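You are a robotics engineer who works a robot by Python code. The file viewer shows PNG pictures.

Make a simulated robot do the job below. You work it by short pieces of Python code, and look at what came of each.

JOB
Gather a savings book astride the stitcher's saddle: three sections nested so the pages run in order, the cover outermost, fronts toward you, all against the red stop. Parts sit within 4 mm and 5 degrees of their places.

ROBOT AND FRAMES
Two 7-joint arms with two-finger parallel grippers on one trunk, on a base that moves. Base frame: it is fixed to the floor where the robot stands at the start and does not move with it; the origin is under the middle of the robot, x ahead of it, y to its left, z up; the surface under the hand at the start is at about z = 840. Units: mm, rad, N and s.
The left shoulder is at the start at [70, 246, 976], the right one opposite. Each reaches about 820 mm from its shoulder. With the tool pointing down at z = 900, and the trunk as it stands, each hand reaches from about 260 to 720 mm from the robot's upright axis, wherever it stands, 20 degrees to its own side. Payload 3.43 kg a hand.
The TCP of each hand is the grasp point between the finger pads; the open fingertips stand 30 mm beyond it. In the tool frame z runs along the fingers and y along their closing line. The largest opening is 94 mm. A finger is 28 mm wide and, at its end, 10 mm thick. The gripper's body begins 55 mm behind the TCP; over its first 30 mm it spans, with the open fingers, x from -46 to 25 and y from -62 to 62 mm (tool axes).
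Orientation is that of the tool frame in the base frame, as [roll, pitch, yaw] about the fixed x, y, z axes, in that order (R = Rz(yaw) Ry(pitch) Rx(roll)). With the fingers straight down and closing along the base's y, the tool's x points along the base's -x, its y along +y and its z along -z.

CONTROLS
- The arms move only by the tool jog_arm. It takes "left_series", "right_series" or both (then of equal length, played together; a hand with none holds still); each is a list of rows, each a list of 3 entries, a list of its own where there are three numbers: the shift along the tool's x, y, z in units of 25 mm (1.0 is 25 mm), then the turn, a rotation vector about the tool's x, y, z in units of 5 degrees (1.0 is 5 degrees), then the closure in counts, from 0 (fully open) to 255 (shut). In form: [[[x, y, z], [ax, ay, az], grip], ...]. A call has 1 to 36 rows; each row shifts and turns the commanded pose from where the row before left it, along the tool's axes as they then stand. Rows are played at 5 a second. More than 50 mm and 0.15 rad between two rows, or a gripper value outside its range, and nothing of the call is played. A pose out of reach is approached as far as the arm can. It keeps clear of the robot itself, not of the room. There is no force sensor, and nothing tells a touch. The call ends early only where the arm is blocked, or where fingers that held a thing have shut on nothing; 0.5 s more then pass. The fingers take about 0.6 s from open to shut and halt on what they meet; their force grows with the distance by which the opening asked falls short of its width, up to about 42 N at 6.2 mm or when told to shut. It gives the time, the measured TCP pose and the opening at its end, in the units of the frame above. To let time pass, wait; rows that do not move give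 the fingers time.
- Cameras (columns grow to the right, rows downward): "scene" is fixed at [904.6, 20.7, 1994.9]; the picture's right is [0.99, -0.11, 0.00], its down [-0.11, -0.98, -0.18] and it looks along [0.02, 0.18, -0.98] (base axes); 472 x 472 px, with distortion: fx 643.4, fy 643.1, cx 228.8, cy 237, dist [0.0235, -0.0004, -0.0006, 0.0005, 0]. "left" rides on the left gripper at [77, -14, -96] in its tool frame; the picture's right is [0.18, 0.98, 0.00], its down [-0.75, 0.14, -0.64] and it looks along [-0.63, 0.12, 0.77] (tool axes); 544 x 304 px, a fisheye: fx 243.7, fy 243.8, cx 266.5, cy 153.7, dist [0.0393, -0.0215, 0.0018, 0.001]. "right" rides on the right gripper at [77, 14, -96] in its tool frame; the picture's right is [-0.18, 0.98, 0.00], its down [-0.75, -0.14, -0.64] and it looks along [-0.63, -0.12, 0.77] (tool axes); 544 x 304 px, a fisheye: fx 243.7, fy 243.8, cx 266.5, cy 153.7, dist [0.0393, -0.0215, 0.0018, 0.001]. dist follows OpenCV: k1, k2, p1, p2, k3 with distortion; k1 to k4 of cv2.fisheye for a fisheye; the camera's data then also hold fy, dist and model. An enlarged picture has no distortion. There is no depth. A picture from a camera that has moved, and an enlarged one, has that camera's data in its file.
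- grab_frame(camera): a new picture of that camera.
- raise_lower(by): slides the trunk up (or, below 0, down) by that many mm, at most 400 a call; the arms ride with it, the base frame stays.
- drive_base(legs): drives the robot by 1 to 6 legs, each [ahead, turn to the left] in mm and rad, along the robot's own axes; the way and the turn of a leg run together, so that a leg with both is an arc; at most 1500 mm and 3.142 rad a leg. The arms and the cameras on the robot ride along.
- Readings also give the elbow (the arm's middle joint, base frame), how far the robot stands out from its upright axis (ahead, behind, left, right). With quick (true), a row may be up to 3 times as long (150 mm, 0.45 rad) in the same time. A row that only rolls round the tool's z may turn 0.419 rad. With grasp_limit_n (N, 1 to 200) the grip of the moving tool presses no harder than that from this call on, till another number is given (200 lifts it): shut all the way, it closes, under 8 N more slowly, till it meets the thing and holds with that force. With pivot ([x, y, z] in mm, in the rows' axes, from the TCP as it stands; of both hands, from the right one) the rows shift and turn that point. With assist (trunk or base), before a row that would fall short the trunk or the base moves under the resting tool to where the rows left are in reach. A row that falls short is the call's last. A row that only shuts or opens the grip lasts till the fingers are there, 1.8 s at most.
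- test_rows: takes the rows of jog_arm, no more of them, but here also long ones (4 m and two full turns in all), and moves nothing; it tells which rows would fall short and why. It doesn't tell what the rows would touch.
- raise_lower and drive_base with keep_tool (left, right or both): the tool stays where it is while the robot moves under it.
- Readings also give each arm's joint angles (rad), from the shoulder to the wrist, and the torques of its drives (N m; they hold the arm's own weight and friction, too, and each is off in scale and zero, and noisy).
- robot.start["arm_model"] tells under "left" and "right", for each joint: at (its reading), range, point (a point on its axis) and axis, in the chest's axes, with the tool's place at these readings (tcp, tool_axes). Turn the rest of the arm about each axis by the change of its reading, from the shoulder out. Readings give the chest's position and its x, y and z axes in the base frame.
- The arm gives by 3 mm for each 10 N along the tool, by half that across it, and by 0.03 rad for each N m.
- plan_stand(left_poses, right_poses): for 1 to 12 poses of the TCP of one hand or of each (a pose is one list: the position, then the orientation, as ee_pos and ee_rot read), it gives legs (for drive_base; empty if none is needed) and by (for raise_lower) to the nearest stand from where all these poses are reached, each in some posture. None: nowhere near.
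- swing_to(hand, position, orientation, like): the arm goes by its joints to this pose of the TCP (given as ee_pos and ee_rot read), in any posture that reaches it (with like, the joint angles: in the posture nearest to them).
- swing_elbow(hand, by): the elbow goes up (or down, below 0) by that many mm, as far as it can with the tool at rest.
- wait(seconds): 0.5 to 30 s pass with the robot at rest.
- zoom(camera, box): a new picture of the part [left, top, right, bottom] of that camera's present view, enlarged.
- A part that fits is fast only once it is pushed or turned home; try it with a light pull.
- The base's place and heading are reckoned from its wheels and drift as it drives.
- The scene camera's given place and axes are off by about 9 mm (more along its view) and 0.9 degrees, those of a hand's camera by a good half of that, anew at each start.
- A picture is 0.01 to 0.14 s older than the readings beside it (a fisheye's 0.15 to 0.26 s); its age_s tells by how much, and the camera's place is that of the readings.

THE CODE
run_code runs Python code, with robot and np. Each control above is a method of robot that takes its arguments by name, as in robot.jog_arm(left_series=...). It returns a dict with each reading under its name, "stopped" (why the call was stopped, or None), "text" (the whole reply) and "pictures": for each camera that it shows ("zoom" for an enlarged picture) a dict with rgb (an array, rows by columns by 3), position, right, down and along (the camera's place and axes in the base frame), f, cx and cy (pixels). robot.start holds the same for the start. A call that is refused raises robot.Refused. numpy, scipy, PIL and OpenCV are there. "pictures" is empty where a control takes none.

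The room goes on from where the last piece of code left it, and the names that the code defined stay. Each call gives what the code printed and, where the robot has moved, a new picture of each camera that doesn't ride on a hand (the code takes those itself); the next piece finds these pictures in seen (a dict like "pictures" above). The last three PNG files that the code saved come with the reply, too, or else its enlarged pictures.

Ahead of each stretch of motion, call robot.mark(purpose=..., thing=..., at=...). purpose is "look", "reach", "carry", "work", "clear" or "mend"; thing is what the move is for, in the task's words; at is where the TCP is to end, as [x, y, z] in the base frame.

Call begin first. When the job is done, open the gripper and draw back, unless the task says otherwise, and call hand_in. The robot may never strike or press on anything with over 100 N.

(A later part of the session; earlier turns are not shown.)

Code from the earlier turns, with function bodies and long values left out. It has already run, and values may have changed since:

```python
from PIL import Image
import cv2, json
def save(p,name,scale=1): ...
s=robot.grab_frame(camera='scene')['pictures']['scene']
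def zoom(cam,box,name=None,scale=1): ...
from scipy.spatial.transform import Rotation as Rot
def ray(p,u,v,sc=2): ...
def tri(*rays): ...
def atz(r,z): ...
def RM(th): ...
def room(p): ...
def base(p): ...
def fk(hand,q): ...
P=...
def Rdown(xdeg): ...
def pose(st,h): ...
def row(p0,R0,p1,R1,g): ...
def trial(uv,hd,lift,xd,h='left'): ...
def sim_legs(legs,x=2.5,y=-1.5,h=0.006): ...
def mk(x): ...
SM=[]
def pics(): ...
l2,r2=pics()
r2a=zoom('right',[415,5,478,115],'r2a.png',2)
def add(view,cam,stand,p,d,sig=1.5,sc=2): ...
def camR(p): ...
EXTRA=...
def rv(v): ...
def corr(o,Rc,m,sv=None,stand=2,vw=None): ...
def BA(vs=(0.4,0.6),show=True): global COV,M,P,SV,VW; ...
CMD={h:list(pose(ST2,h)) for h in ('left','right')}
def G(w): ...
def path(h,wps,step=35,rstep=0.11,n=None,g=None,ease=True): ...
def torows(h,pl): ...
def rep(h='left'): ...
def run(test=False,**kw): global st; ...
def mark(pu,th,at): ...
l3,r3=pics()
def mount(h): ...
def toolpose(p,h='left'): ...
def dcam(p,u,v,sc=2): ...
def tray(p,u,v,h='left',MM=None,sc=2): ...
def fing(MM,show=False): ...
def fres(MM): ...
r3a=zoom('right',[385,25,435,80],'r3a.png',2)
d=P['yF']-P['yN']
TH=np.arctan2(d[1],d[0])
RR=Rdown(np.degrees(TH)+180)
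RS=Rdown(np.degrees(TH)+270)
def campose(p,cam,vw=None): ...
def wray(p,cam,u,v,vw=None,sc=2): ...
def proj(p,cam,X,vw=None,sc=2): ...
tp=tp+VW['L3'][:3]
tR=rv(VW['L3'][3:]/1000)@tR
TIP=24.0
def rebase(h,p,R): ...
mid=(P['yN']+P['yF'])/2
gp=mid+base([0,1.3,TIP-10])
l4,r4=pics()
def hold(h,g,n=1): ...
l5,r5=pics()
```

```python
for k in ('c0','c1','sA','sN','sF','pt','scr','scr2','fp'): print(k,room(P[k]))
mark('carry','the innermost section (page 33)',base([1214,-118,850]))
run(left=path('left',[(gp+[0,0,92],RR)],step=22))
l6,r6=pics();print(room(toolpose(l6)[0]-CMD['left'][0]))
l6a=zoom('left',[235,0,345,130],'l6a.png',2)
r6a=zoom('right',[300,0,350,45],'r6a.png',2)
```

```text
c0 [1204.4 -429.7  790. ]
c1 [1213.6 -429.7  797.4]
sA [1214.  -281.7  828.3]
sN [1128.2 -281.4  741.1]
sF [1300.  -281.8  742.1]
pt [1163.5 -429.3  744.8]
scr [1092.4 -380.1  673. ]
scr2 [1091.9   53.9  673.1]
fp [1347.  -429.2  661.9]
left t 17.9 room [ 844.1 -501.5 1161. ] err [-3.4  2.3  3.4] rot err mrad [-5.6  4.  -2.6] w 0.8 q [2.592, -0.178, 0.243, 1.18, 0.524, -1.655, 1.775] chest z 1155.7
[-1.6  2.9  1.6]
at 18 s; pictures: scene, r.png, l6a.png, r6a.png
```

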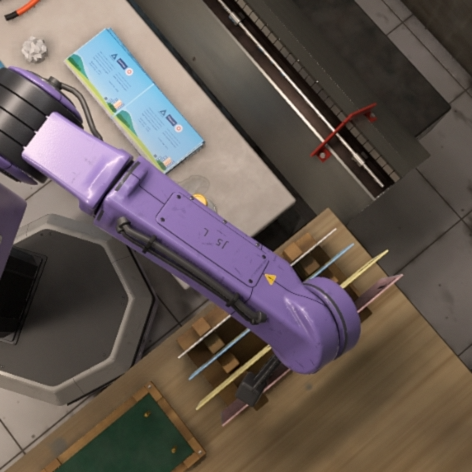

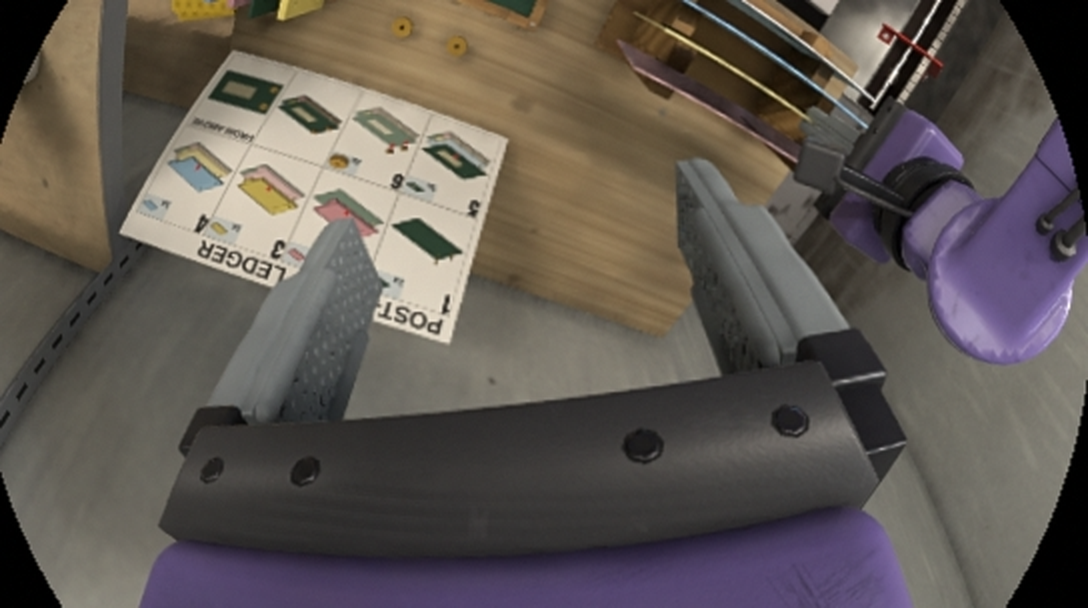

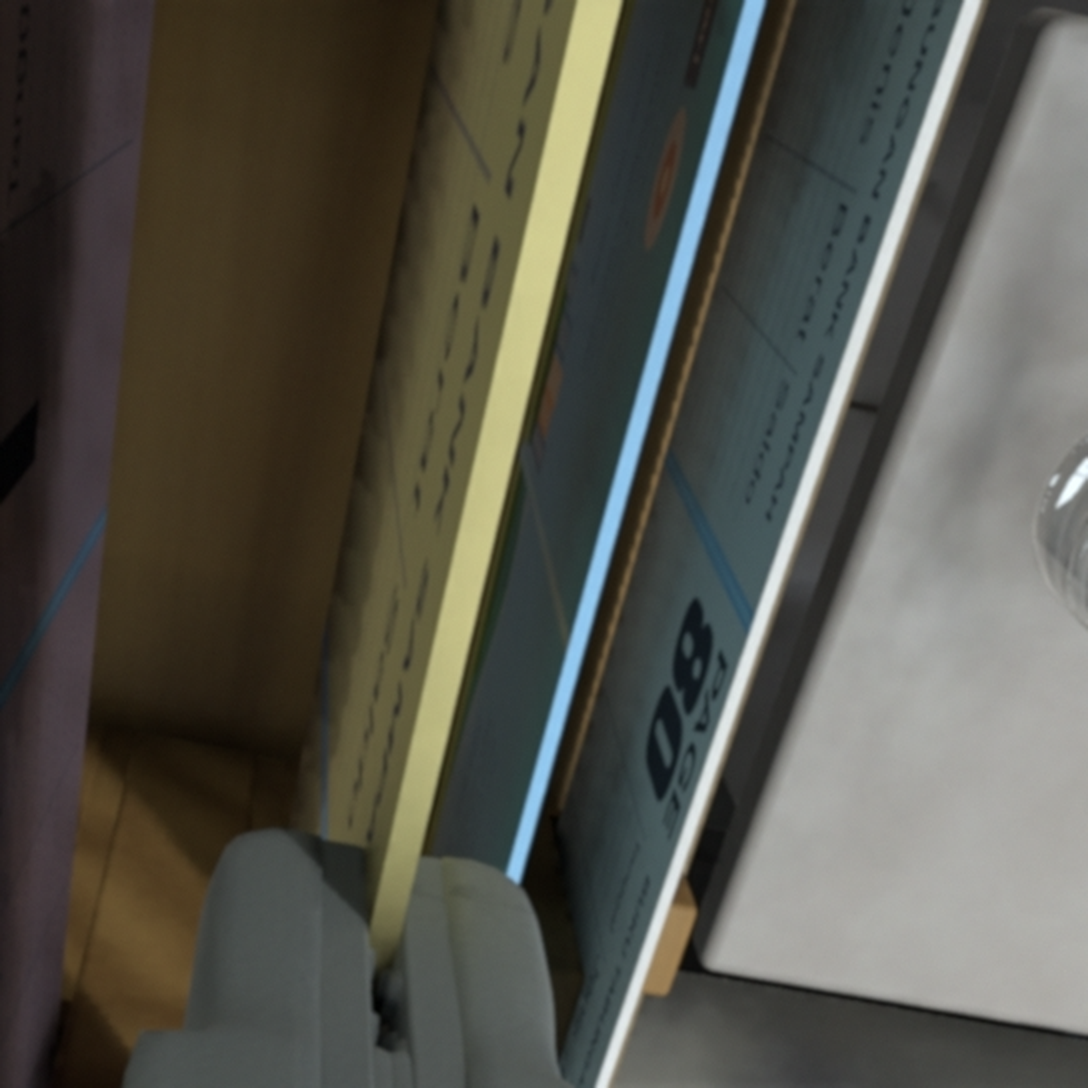

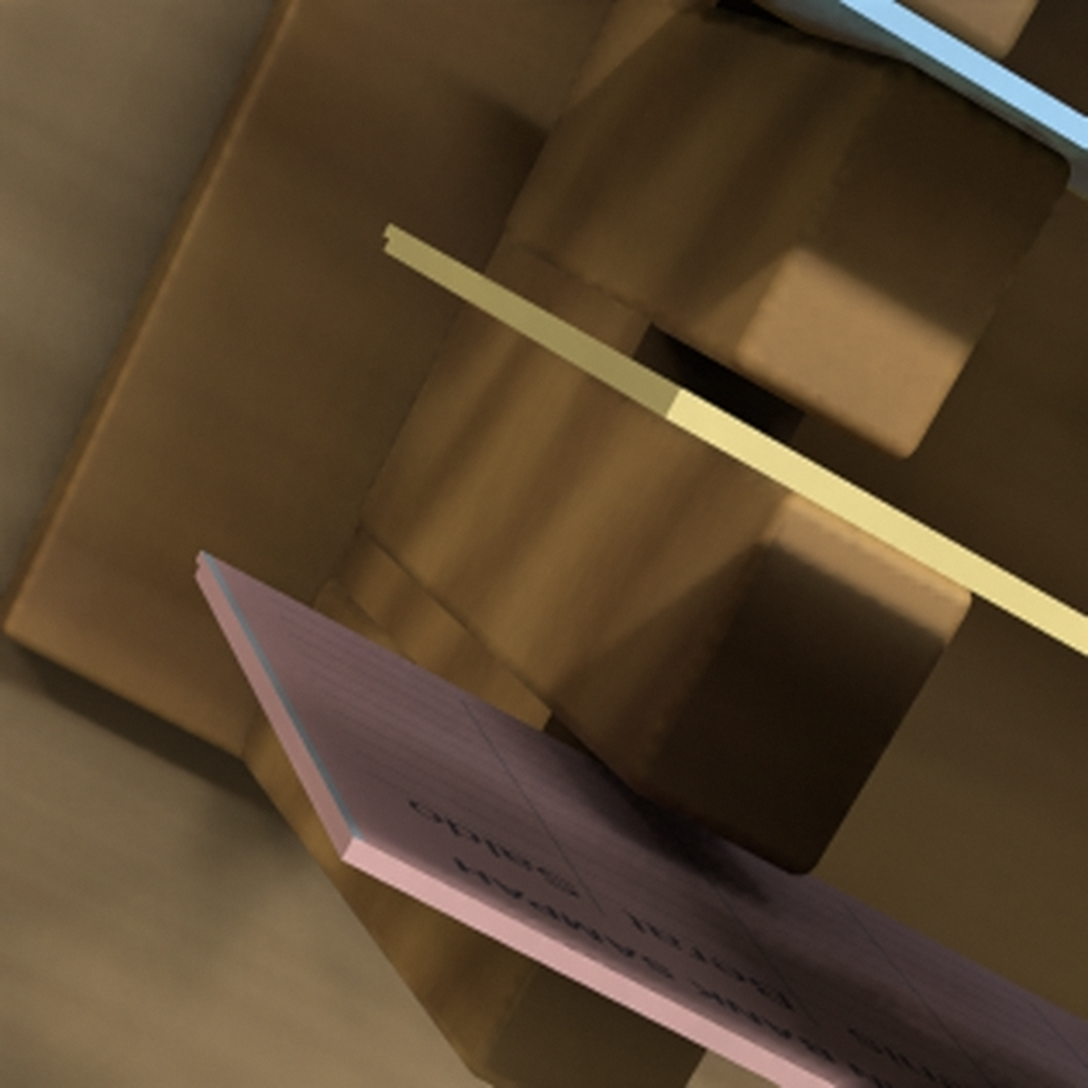

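```python
rebase('left',CMD['left'][0]+base([-2,2,1.2]),CMD['left'][1])
def Rt(a): return Rdown(np.degrees(TH)+180+a)
run(left=path('left',[(base([880,-380,1165]),Rt(15)),(base([1060,-190,1100]),Rt(65)),(base([1192,-114,990]),Rt(90)),(base([1203,-113,934]),Rt(90))],step=33,rstep=0.1))
l7,r7=pics();print(room(toolpose(l7)[0]-CMD['left'][0]))
save(l7,'l.png',2)
def zat(cam,ref,X,half,name=None):
    u,v=proj(ref,cam,X,sc=1);H,W=ref['rgb'].shape[:2]
    b=[int(round(max(0,u-half))),int(round(max(0,v-half))),int(round(min(W,u+half))),int(round(min(H,v+half)))]
    return zoom(cam,b,name,2)
s7a=zat('scene',s,base([1214,-250,830]),40,'s7a.png')
r7a=zat('right',r7,base([1214,-255,835]),22,'r7a.png')
```

```text
TEST 22 left hand would fall short: row 12, 13, 14, 15 (row 12: joint 1, 7 at its end (1 is at the shoulder); short by 20.0 mm and 0.07 rad; another posture of the arm reaches the last pose; with assist the robot looks for a place from which the rows are in reach)
[0.4 0.9 0.4]
at 18 s; pictures: scene, l.png, s7a.png, r7a.png
```

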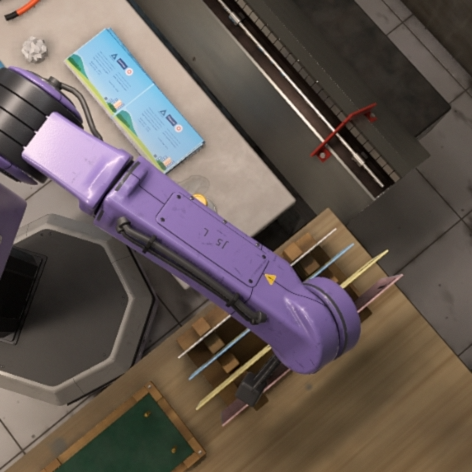

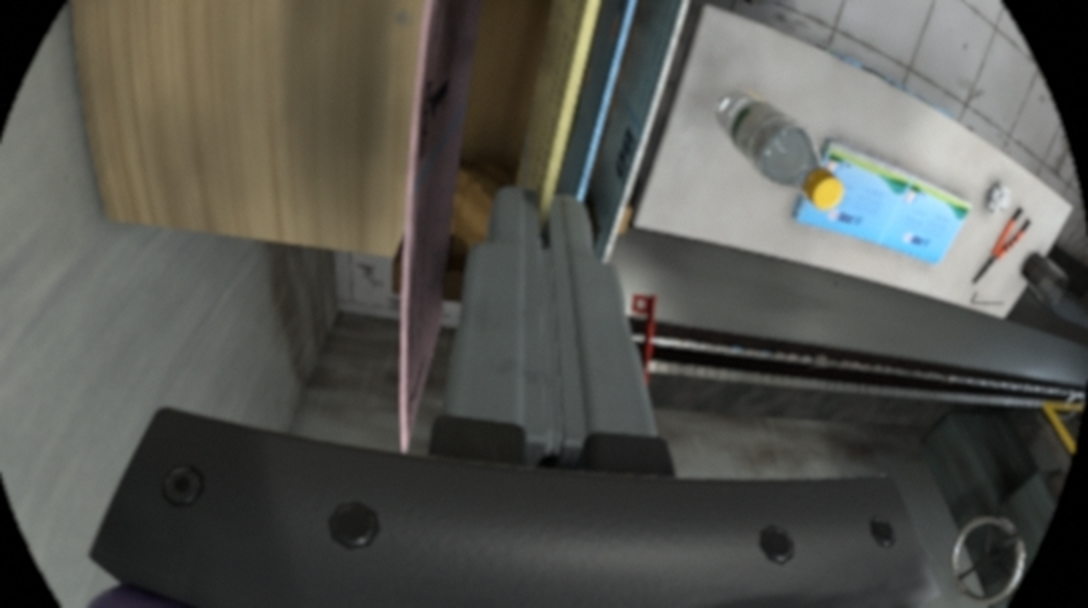

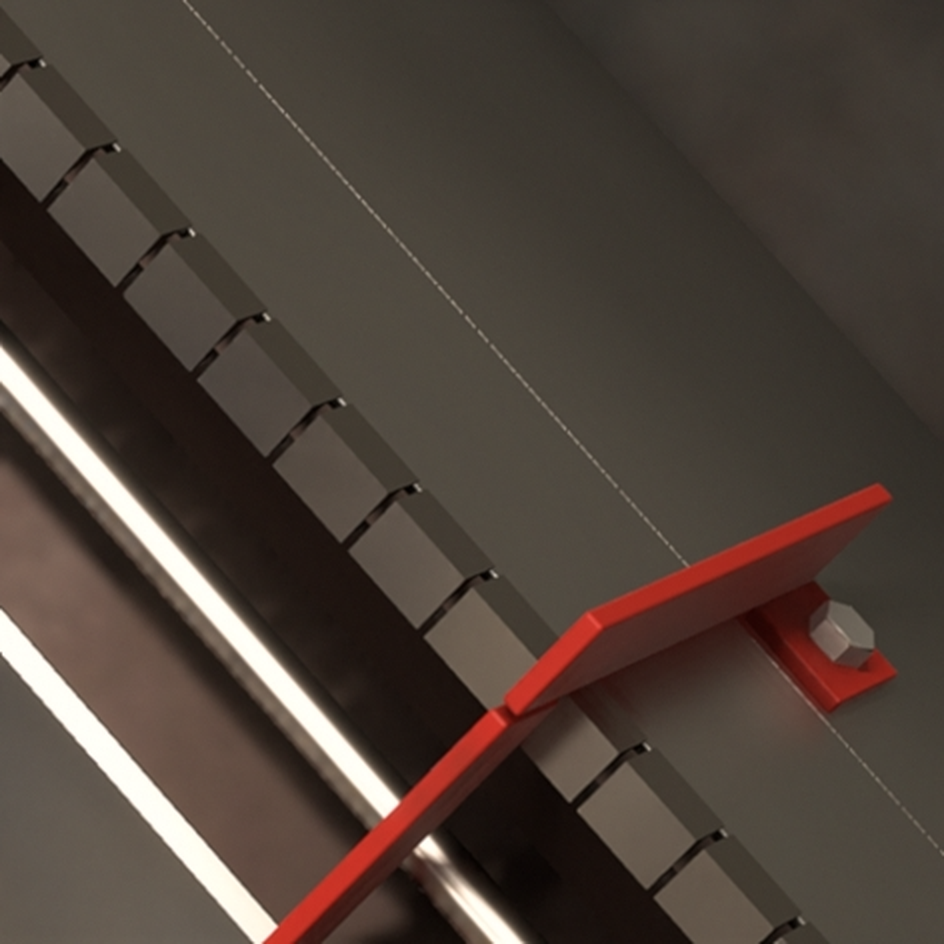

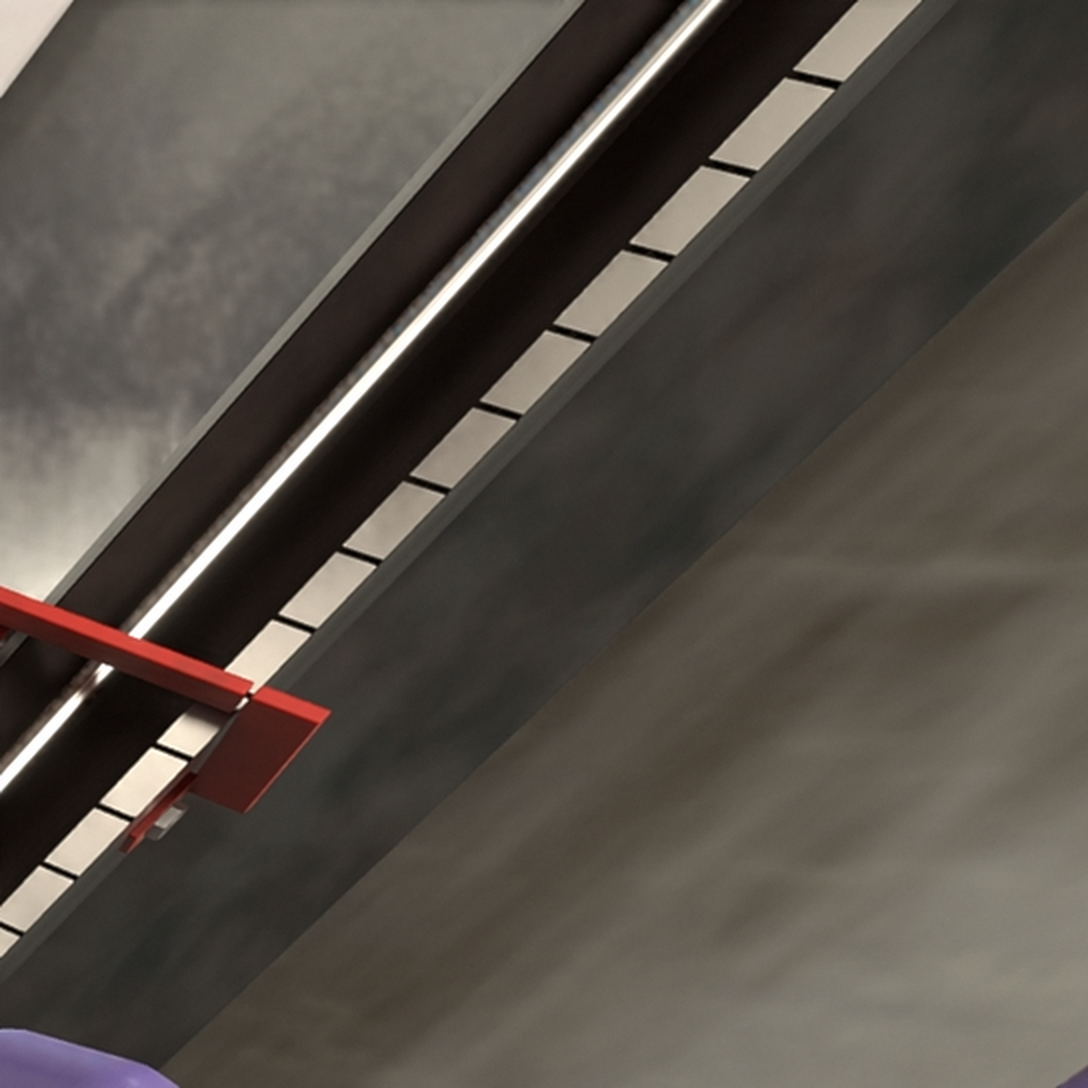

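```python
ok=run(left=path('left',[(base([990,-425,1150]),Rt(16)),(base([1125,-298,1125]),Rt(52)),(base([1190,-170,1030]),Rt(82)),(base([1201,-114,975]),Rt(90)),(base([1203,-113,934]),Rt(90))],step=33,rstep=0.1))
if ok:
    l7,r7=pics();print(room(toolpose(l7)[0]-CMD['left'][0]))
    save(l7,'l.png',2)
    s7a=zat('scene',s,base([1214,-250,830]),40,'s7a.png')
    r7a=zat('right',r7,base([1214,-255,835]),22,'r7a.png')
```

```text
left t 23.2 room [1202.2 -111.2  931.3] err [-0.8  1.8 -2.7] rot err mrad [-5.   1.6  3.6] w 0.8 q [2.403, 0.524, -0.595, 1.421, 0.368, -0.995, 1.986] chest z 1155.5
[-0.5  1.6 -4.1]
at 23 s; pictures: scene, l.png, s7a.png, r7a.png
```

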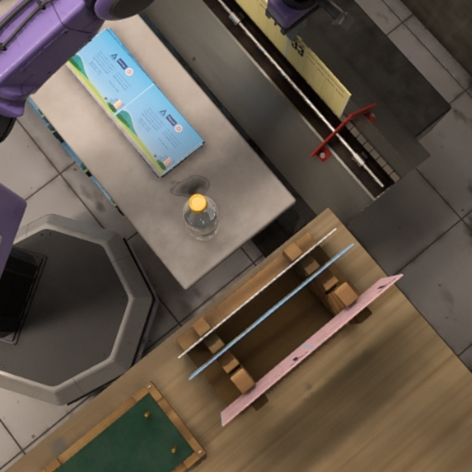

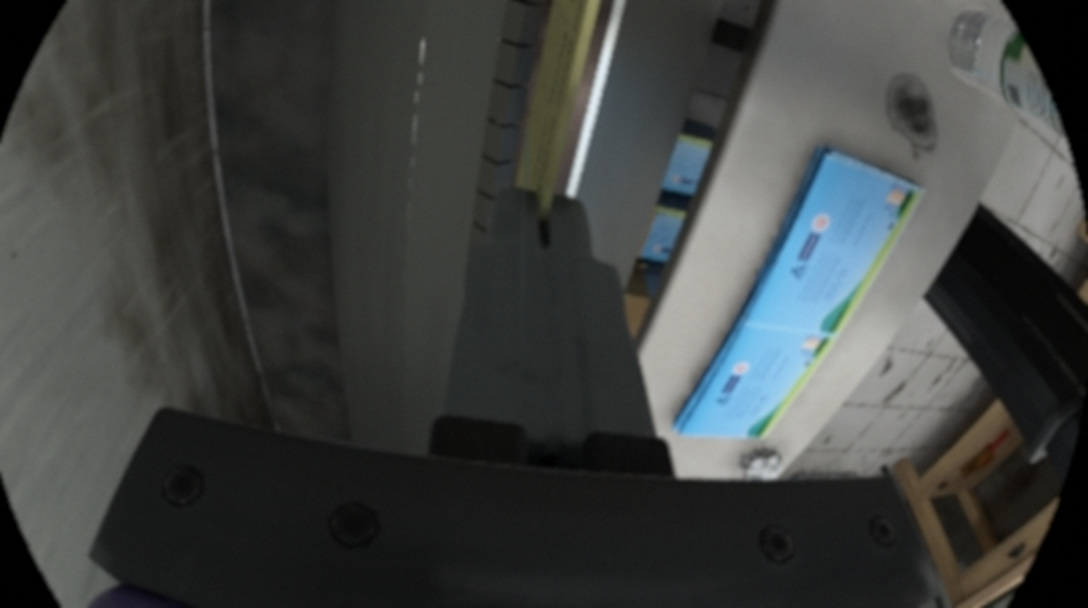

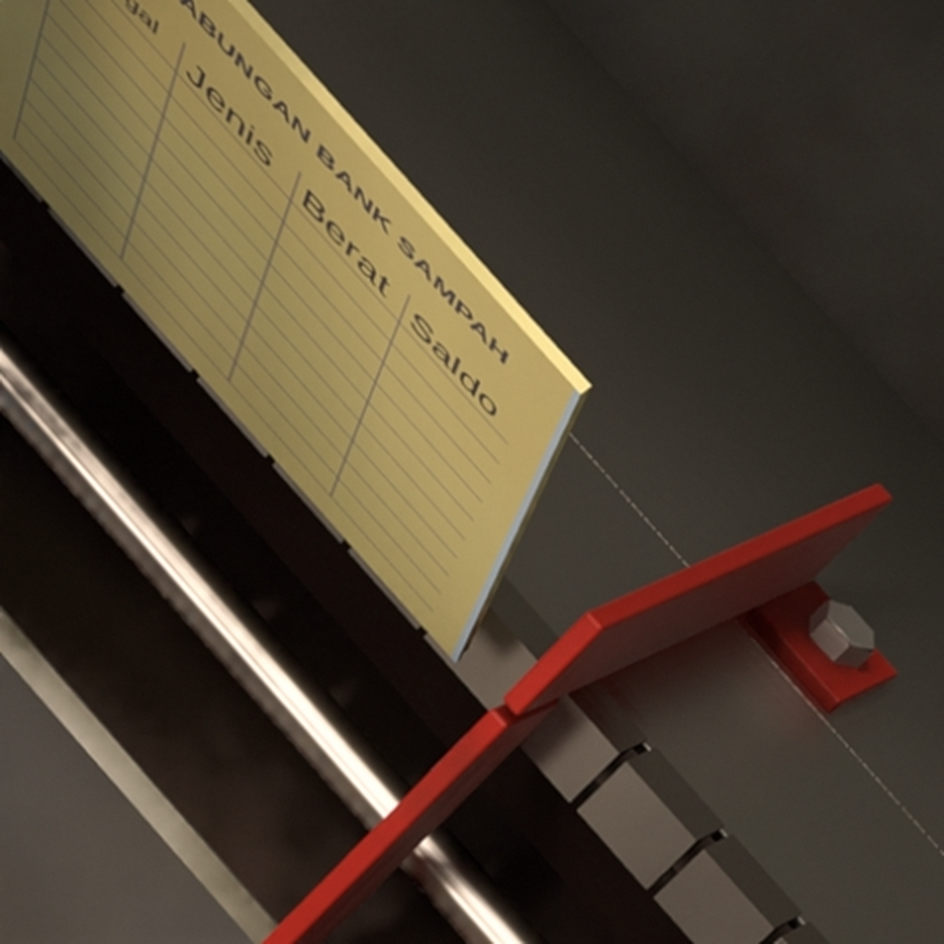

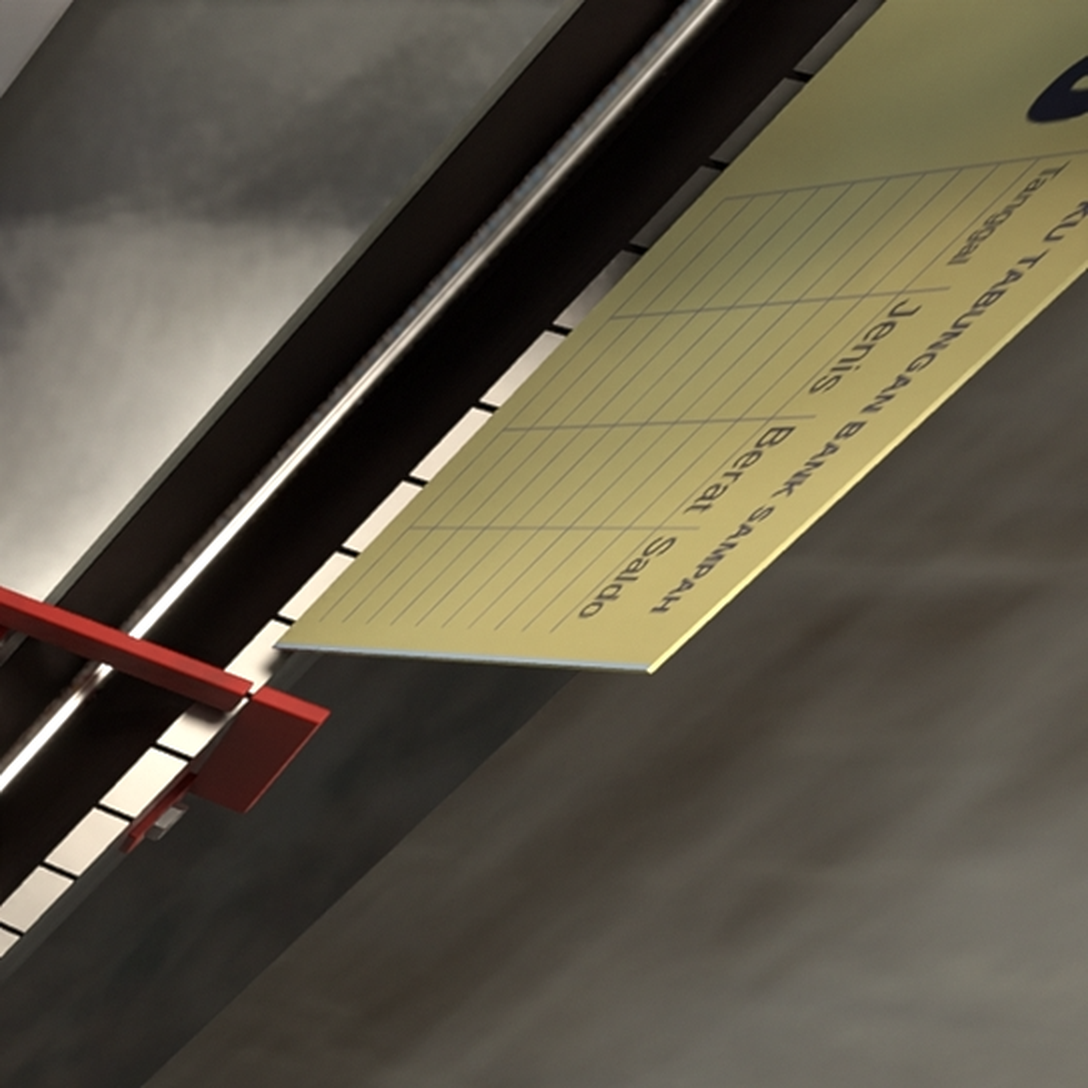

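```python
RP=campose(r2a,'right',VW['R2'])
def rray(p,u,v,sc=2): return RP[0],RP[1]@dcam(p,u,v,sc)
def sray(p,u,v,sc=2): return wray(p,'scene',u,v,None,sc)
def rproj(p,X,sc=2):
    x=RP[1].T@(X-RP[0]);return (np.array([p['f']*x[0]/x[2]+p['cx'],p['f']*x[1]/x[2]+p['cy']])+0.5)*sc-0.5
def T(ps,a,pr,b):
    X,e=tri(sray(ps,*a),rray(pr,*b));return room(X),round(e[0],2)
print('sA',T(s7a,(596,619),r7a,(325,715)),room(P['sA']),rproj(r7a,P['sA']),proj(s7a,'scene',P['sA']))
print('bot',T(s7a,(453,661),r7a,(274,645)));print('top',T(s7a,(586,389),r7a,(651,672)))
for a,b in zip([(471,574),(396,488),(320,402),(245,317),(171,232),(96,147),(20,62)],[(315,629),(378,561),(447,491),(520,416),(593,340),(671,260),(753,175)]): print('apex',T(s7a,a,r7a,b))
for a,b in zip([(422,634),(347,547),(271,461),(196,375),(121,291),(47,207)],[(278,619),(342,550),(410,480),(479,405),(552,328),(629,247)]): print('low',T(s7a,a,r7a,b))
def bright(p,name,g=0.6,sc=2):
    im=Image.fromarray((255*(p['rgb']/255.)**g).astype(np.uint8));im.resize((im.width*sc,im.height*sc),Image.LANCZOS).save(name)
l7a=zoom('left',[225,0,325,115]);bright(l7a,'l7a.png')
print(proj(r7,'right',base([1203,50,802]),sc=1),proj(s,'scene',base([1203,50,802]),sc=1))
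r7b=zoom('right',[465,0,520,30],'r7b.png',2)
s7b=zoom('scene',[215,0,295,80],'s7b.png',2)
```

```text
sA (array([1214.3, -281.1,  827. ]), np.float64(0.31)) [1214.  -281.7  828.3] [325.3 718.4] [597.  618.7]
bot (array([1201.2, -268. ,  802.1]), np.float64(0.06))
top (array([1202.8, -267.9,  915.9]), np.float64(0.03))
apex (array([1216. , -257.3,  794.4]), np.float64(0.03))
apex (array([1216.7, -238. ,  792.9]), np.float64(0.09))
apex (array([1216.4, -219.2,  793.7]), np.float64(0.01))
apex (array([1216.1, -200.2,  794.5]), np.float64(0.19))
apex (array([1216.4, -181.2,  794.1]), np.float64(0.16))
apex (array([1216.2, -162.2,  794.6]), np.float64(0.1))
apex (array([1216. , -143.1,  794.9]), np.float64(0.05))
low (array([1204.1, -259.7,  791.8]), np.float64(0.06))
low (array([1204.6, -240.3,  790.7]), np.float64(0.07))
low (array([1204.3, -221.4,  791.6]), np.float64(0.06))
low (array([1204.8, -201.9,  790.4]), np.float64(0.04))
low (array([1204.6, -183.1,  790.8]), np.float64(0.07))
low (array([1204.5, -164.1,  791.1]), np.float64(0.18))
[502.5 -40.2] [234.9  -2. ]
at 23 s; pictures: l7a.png, r7b.png, s7b.png
```

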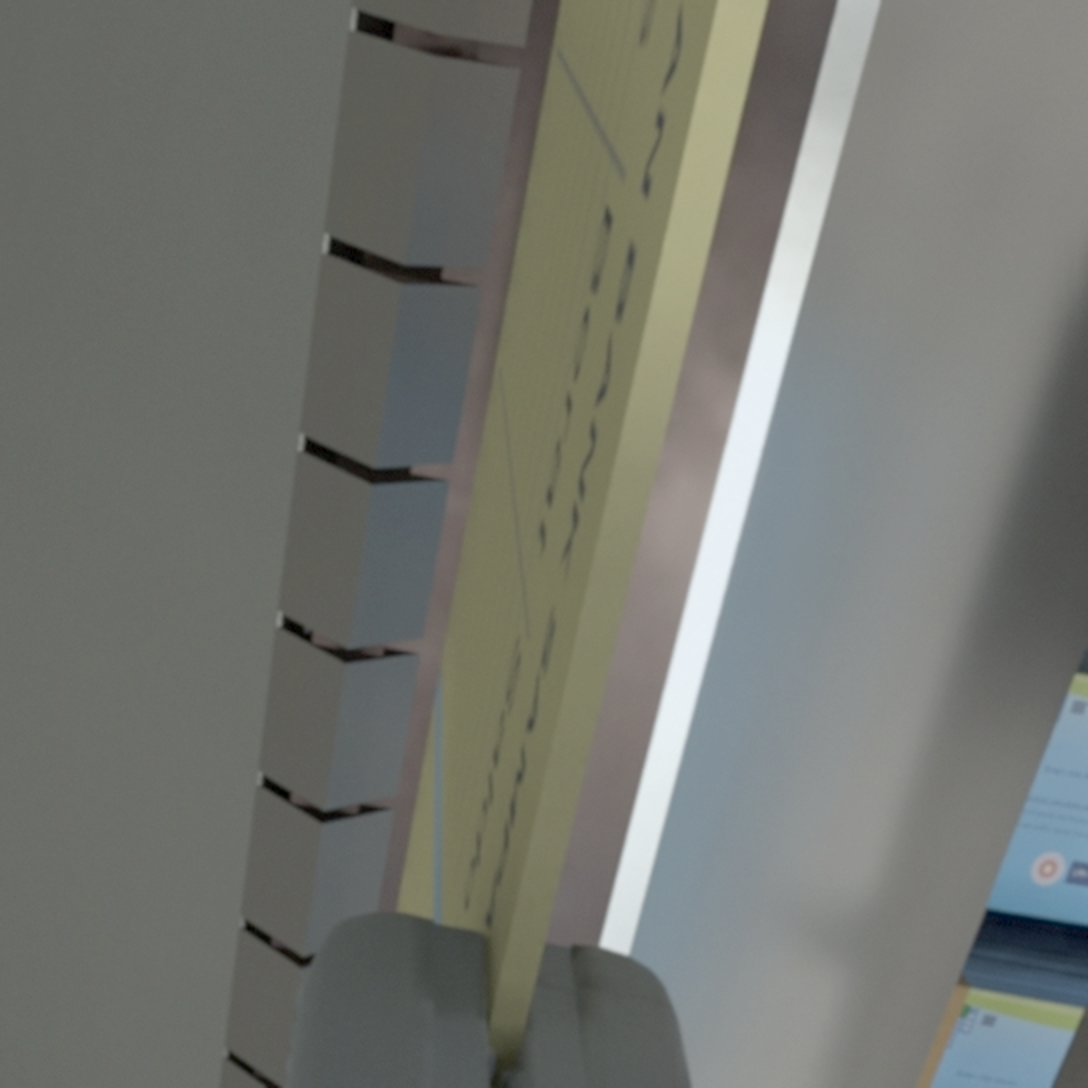

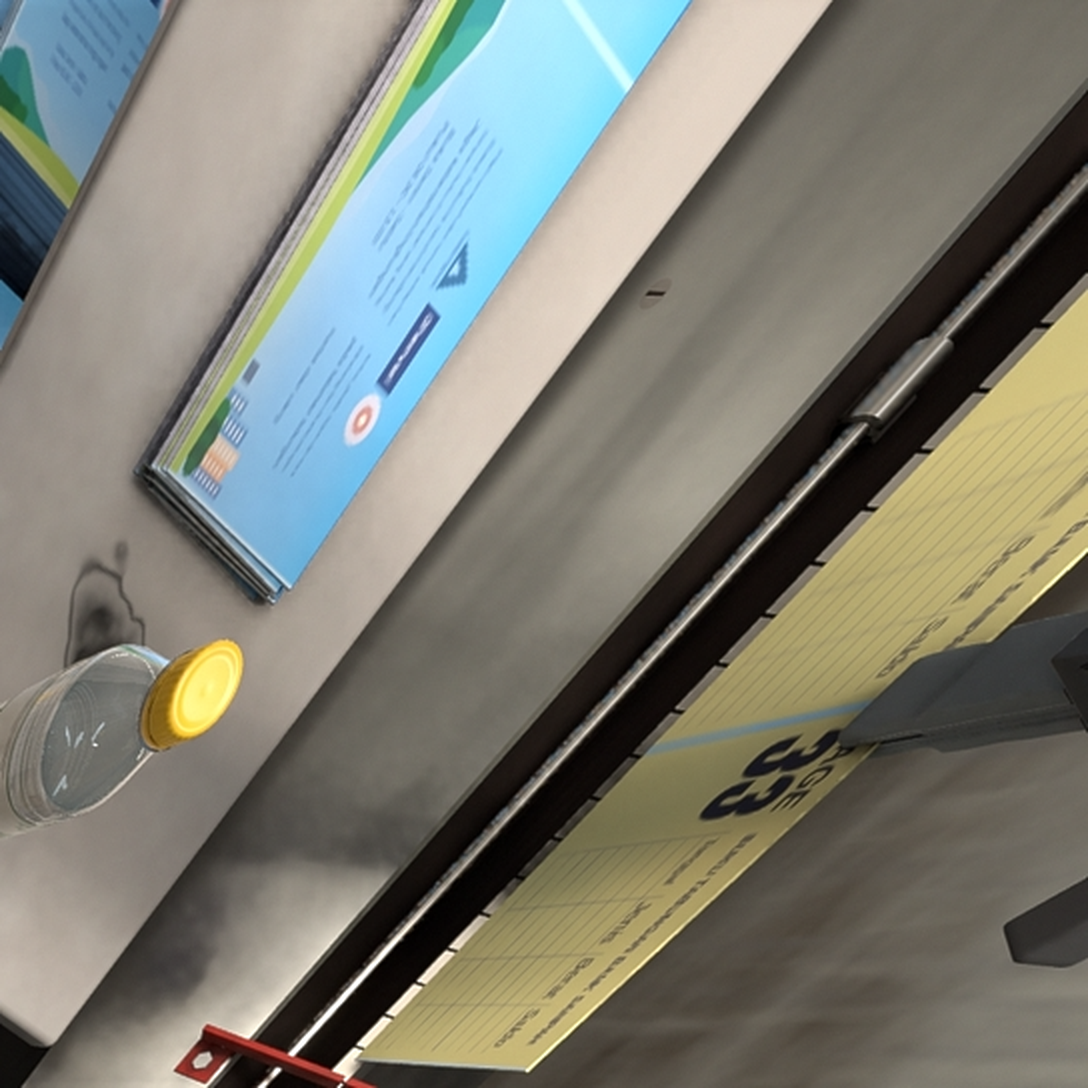

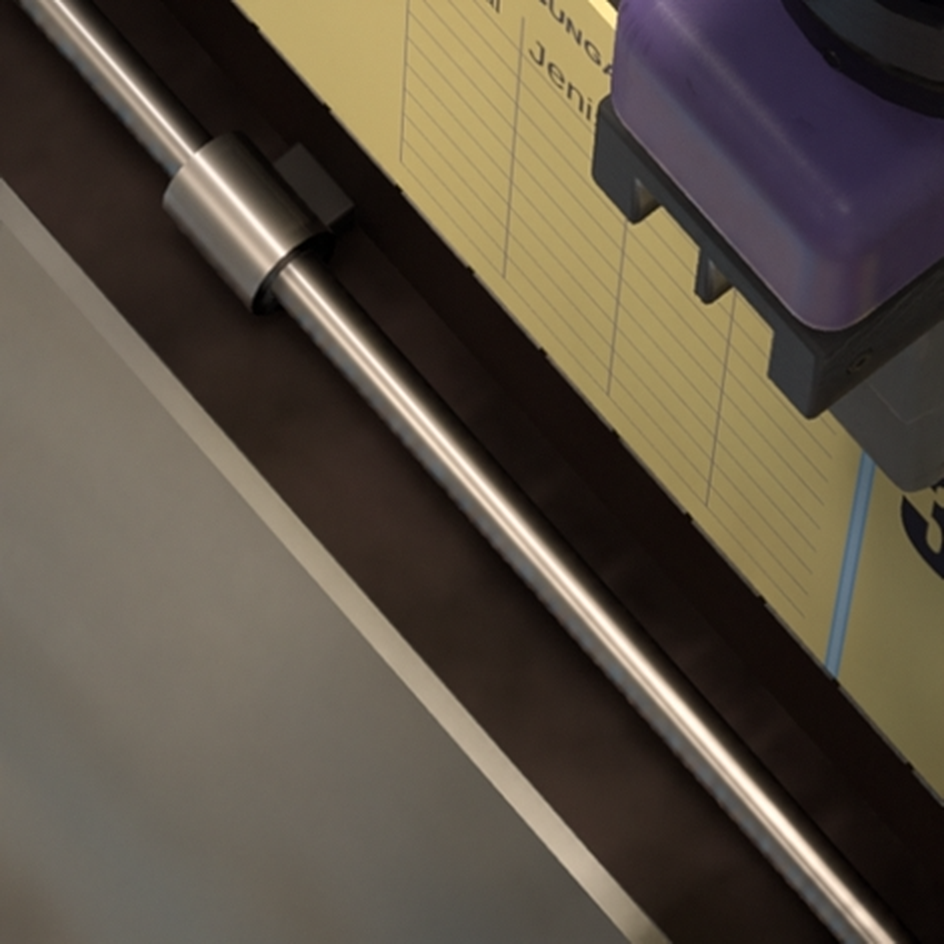

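```python
from scipy.ndimage import map_coordinates,gaussian_filter1d
def projN(p,pose_,X):
    o,Rc=pose_;x=(X-o)@Rc;return p['f']*x[...,0]/x[...,2]+p['cx'],p['f']*x[...,1]/x[...,2]+p['cy']
SP=campose(s,'scene')
def sample(ps,pose_,Xroom):
    X=Xroom@RM(TH).T;out=np.full(X.shape,np.nan)
    for p in ps:
        u,v=projN(p,pose_,X);H,W=p['rgb'].shape[:2];ok=(u>1)&(v>1)&(u<W-2)&(v<H-2)&np.isnan(out[...,0])
        for c in range(3): out[...,c][ok]=map_coordinates(p['rgb'][...,c].astype(float),[v[ok],u[ok]],order=1)
    return out
def strip(ps,pose_,plane,val,rng,vr=(-310,70),res=(0.3,0.15)):
    vs=np.arange(vr[1],vr[0],-res[0]);ws=np.arange(rng[1],rng[0],-res[1]);V,Wd=np.meshgrid(vs,ws)
    X=np.stack([np.full_like(V,val),V,Wd],-1) if plane=='u' else np.stack([Wd,V,np.full_like(V,val)],-1)
    return sample(ps,pose_,X),vs,ws
def showstrips(L,name):
    ims=[]
    for im,vs,ws in L:
        a=(255*(np.nan_to_num(im)/255)**0.7).astype(np.uint8).copy()
        for w in range(int(np.ceil(ws[-1]/5)*5),int(ws[0])+1,5):
            y=int(round((ws[0]-w)/(ws[0]-ws[1])));a[min(y,len(ws)-1),::12]=[0,255,255];cv2.putText(a,str(w),(2,y+4),0,0.38,(0,255,0),1)
        for v in range(int(np.ceil(vs[-1]/20)*20),int(vs[0])+1,20):
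            x=int(round((vs[0]-v)/(vs[0]-vs[1])));a[:6,min(x,len(vs)-1)]=[0,255,0];cv2.putText(a,str(v),(x-12,16),0,0.33,(0,255,0),1)
        ims+= [a,np.full((4,a.shape[1],3),255,np.uint8)]
    Image.fromarray(np.vstack(ims)).save(name)
def snapS(): return [zoom('scene',b) for b in ([290,65,370,145],[250,25,330,105],[215,0,295,80])]
def snapR(): return [zoom('right',b) for b in ([440,10,480,50],[458,0,498,24],[465,0,520,30])]
S7=snapS();R7=snapR();print([p['f'] for p in R7])
showstrips([strip(SM,SP,'z',797,(1195,1230)),strip(S7,SP,'z',797,(1195,1230)),strip([r2a],RP,'u',1214,(775,810)),strip(R7,RP,'u',1214,(775,810)),strip([l7a],campose(l7a,'left'),'z',797,(1195,1230))],'st.png')
```

```text
[1123.8, 918.4, 383.4]
at 23 s; pictures: st.png
```

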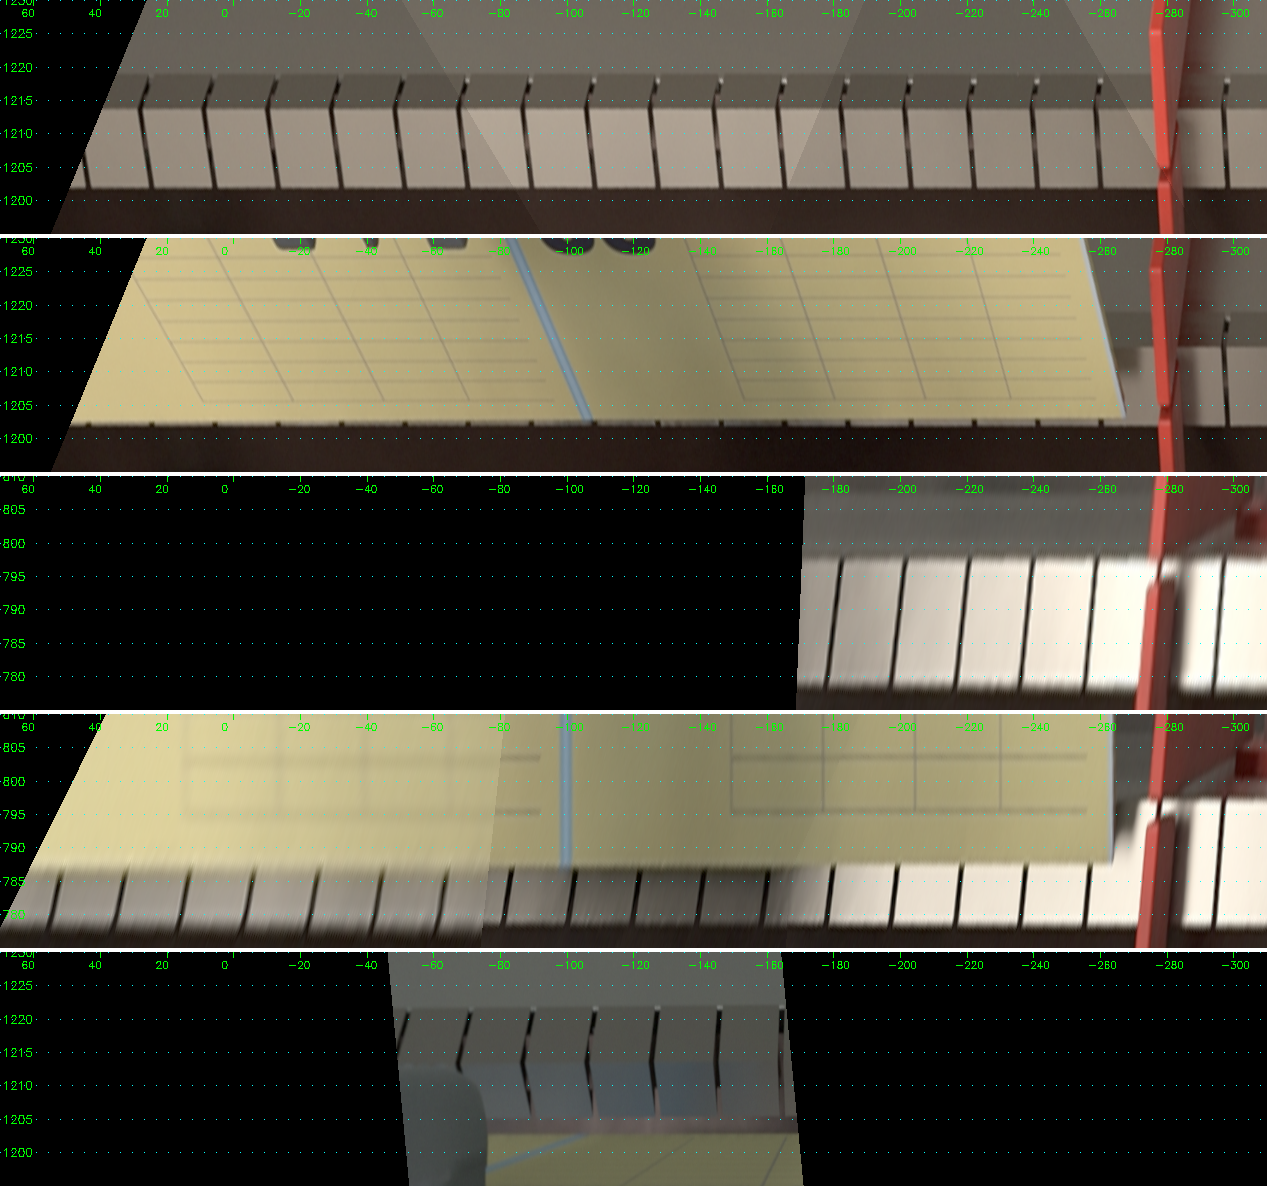

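```python
def nudge(d,r=(0,0,0),n=None,step=8,g=None,h='left',**kw):
    p,R=CMD[h];return run(**{h:path(h,[(p+base(d),rv(base(r)/1000)@R)],step=step,n=n,g=g)},**kw)
def look(zc=797):
    global Sx,Rx,Lx
    Sx=snapS();Rx=snapR();Lx=zoom('left',[225,0,325,115])
    tps=[toolpose(Lx)];print('cam-based tcp',room(tps[0][0]),'rot vs level',room(Rot.from_matrix(tps[0][1]@RS.T).as_rotvec()*1000))
    showstrips([strip(Sx,SP,'z',zc,(1195,1235)),strip(Rx,RP,'u',1214,(775,812)),strip([Lx],campose(Lx,'left'),'z',zc,(1195,1235))],'st.png')
    bright(Lx,'lx.png');bright(zoom('scene',[312,88,362,138]),'sx.png',0.8)
nudge([7.5,-5,-6.7],(-4,0,-3.6),n=3);look()
```

```text
left t 24.3 room [1208.3 -117.4  925.4] err [-2.2  0.6 -1.9] rot err mrad [-4.   0.6  2.2] w 0.8 q [2.367, 0.536, -0.572, 1.375, 0.374, -1.004, 1.99] chest z 1155.5
cam-based tcp [1210.  -115.6  925.5] rot vs level [-7.6 -1.2 -3.2]
at 24 s; pictures: scene, st.png, lx.png, sx.png
```

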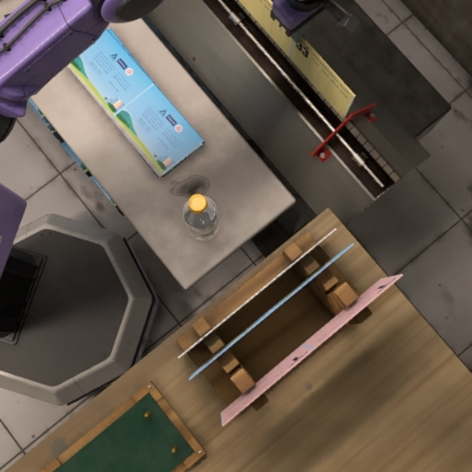

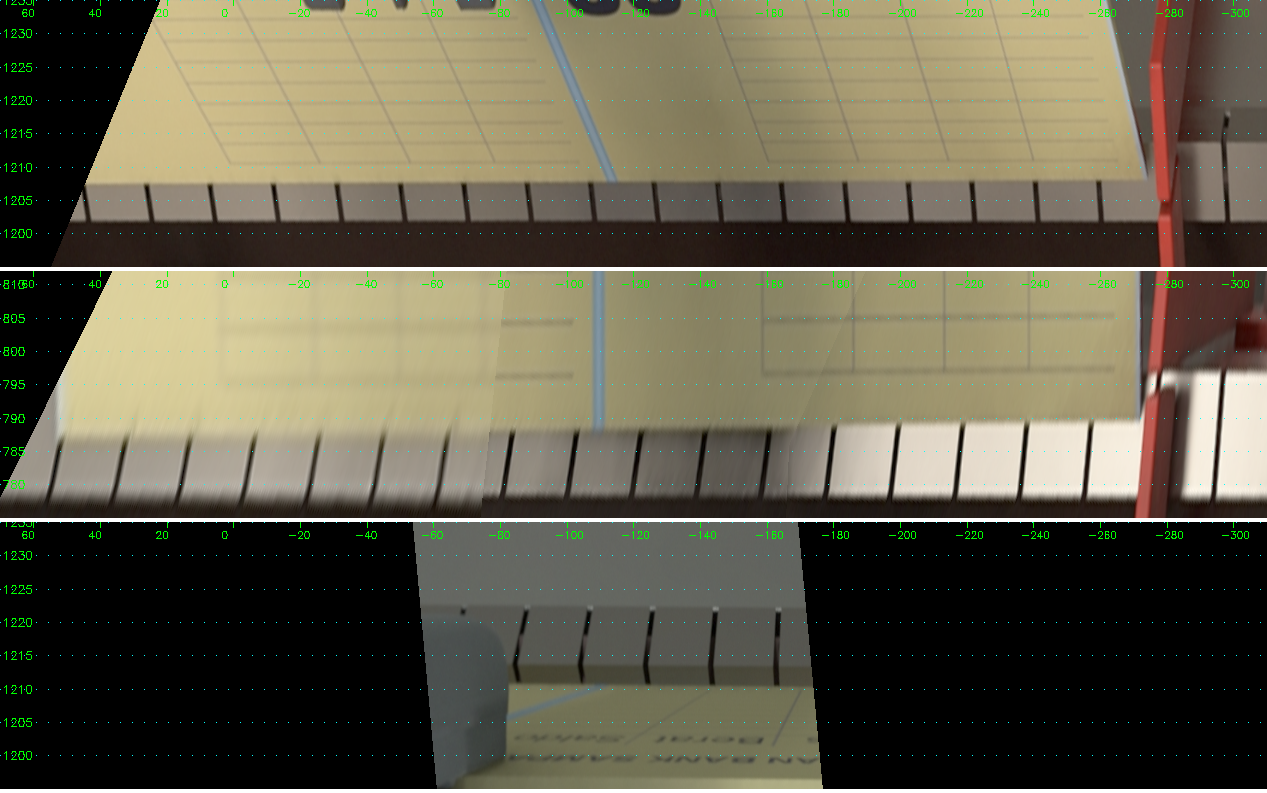

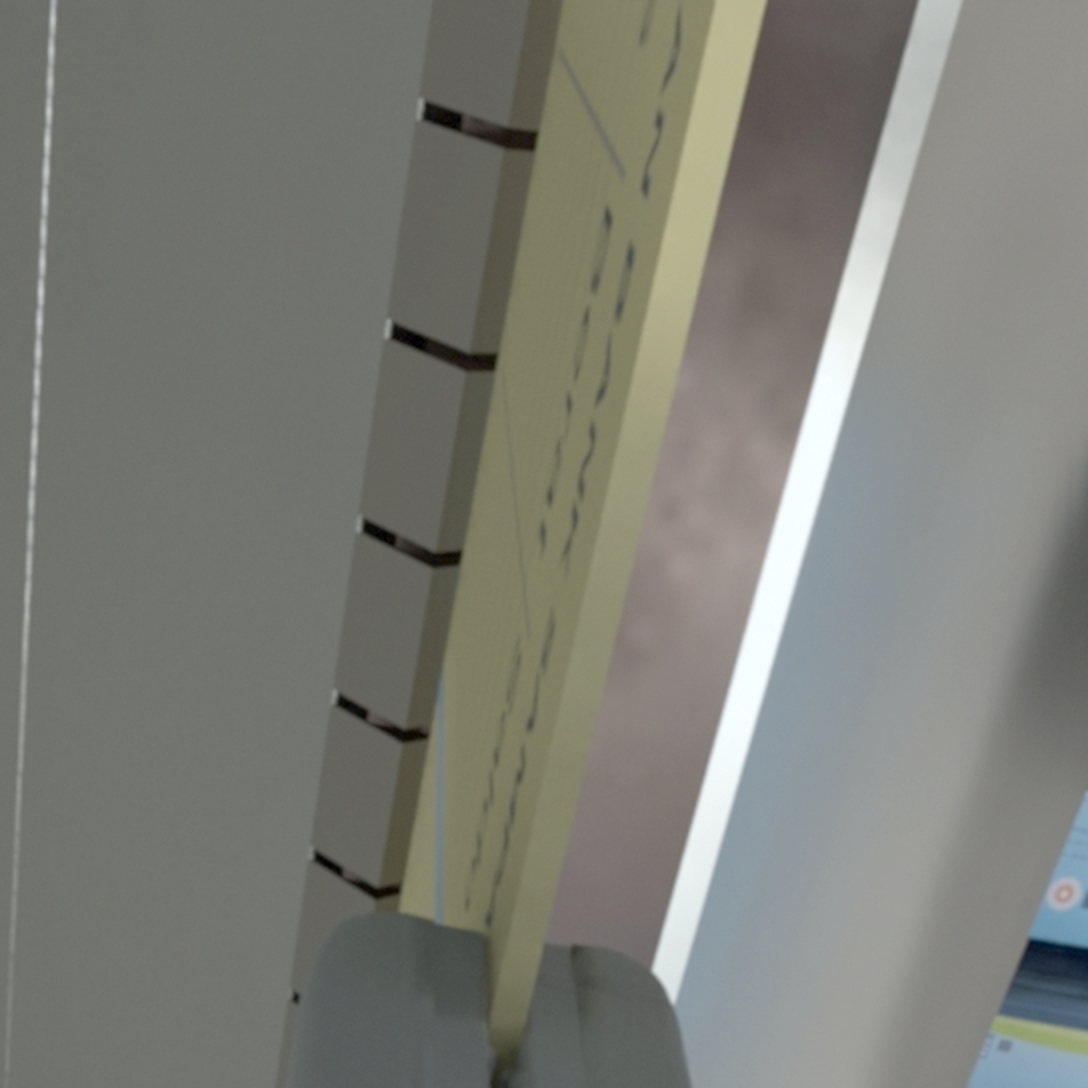

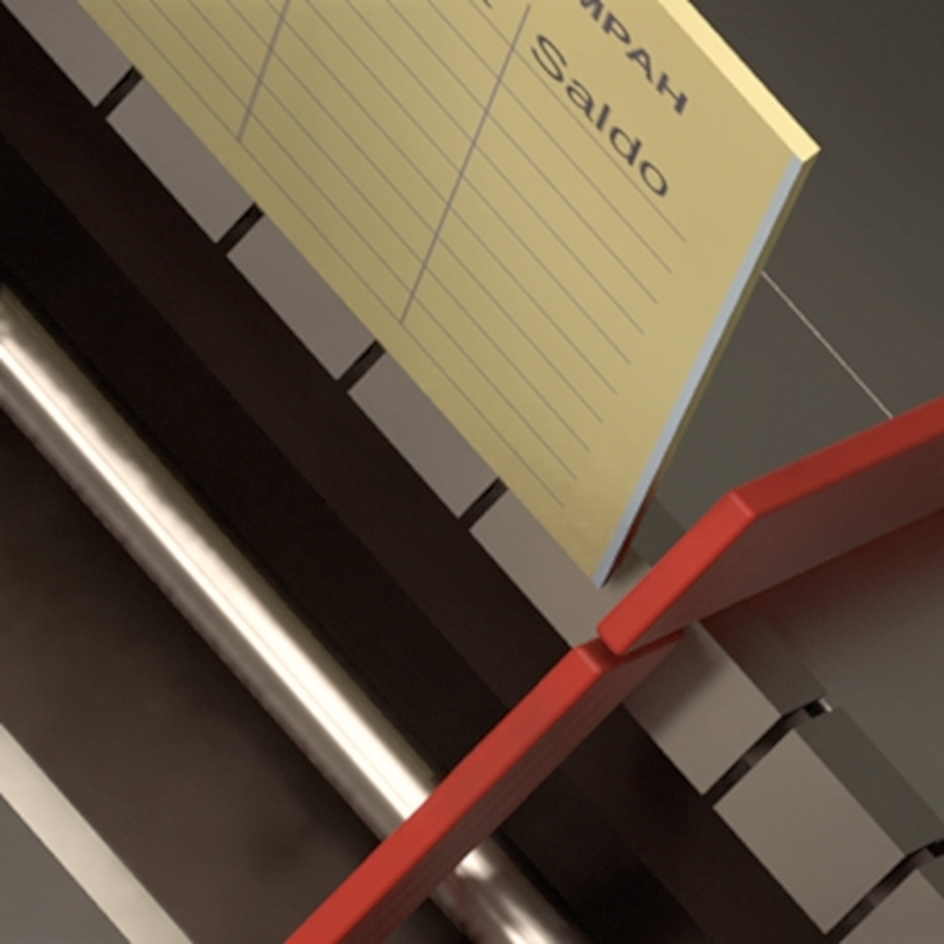

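```python
p,R=CMD['left'];R1=rv(base([5,0,0.5])/1000)@R
run(left=path('left',[(p+base([1.5,-0.6,0.4]),R1),(p+base([11,-0.6,0.4]),R1)],step=2.5,n=5));look()
```

```text
left t 25.6 room [1218.  -117.5  926.4] err [-3.5  1.1 -1.3] rot err mrad [-7.  13.6  5.6] w 0.9 q [2.33, 0.557, -0.557, 1.299, 0.393, -1.07, 2.018] chest z 1157.0
cam-based tcp [1220.  -119.6  926.5] rot vs level [-7.1 14.9  6.3]
at 26 s; pictures: scene, st.png, lx.png, sx.png
```

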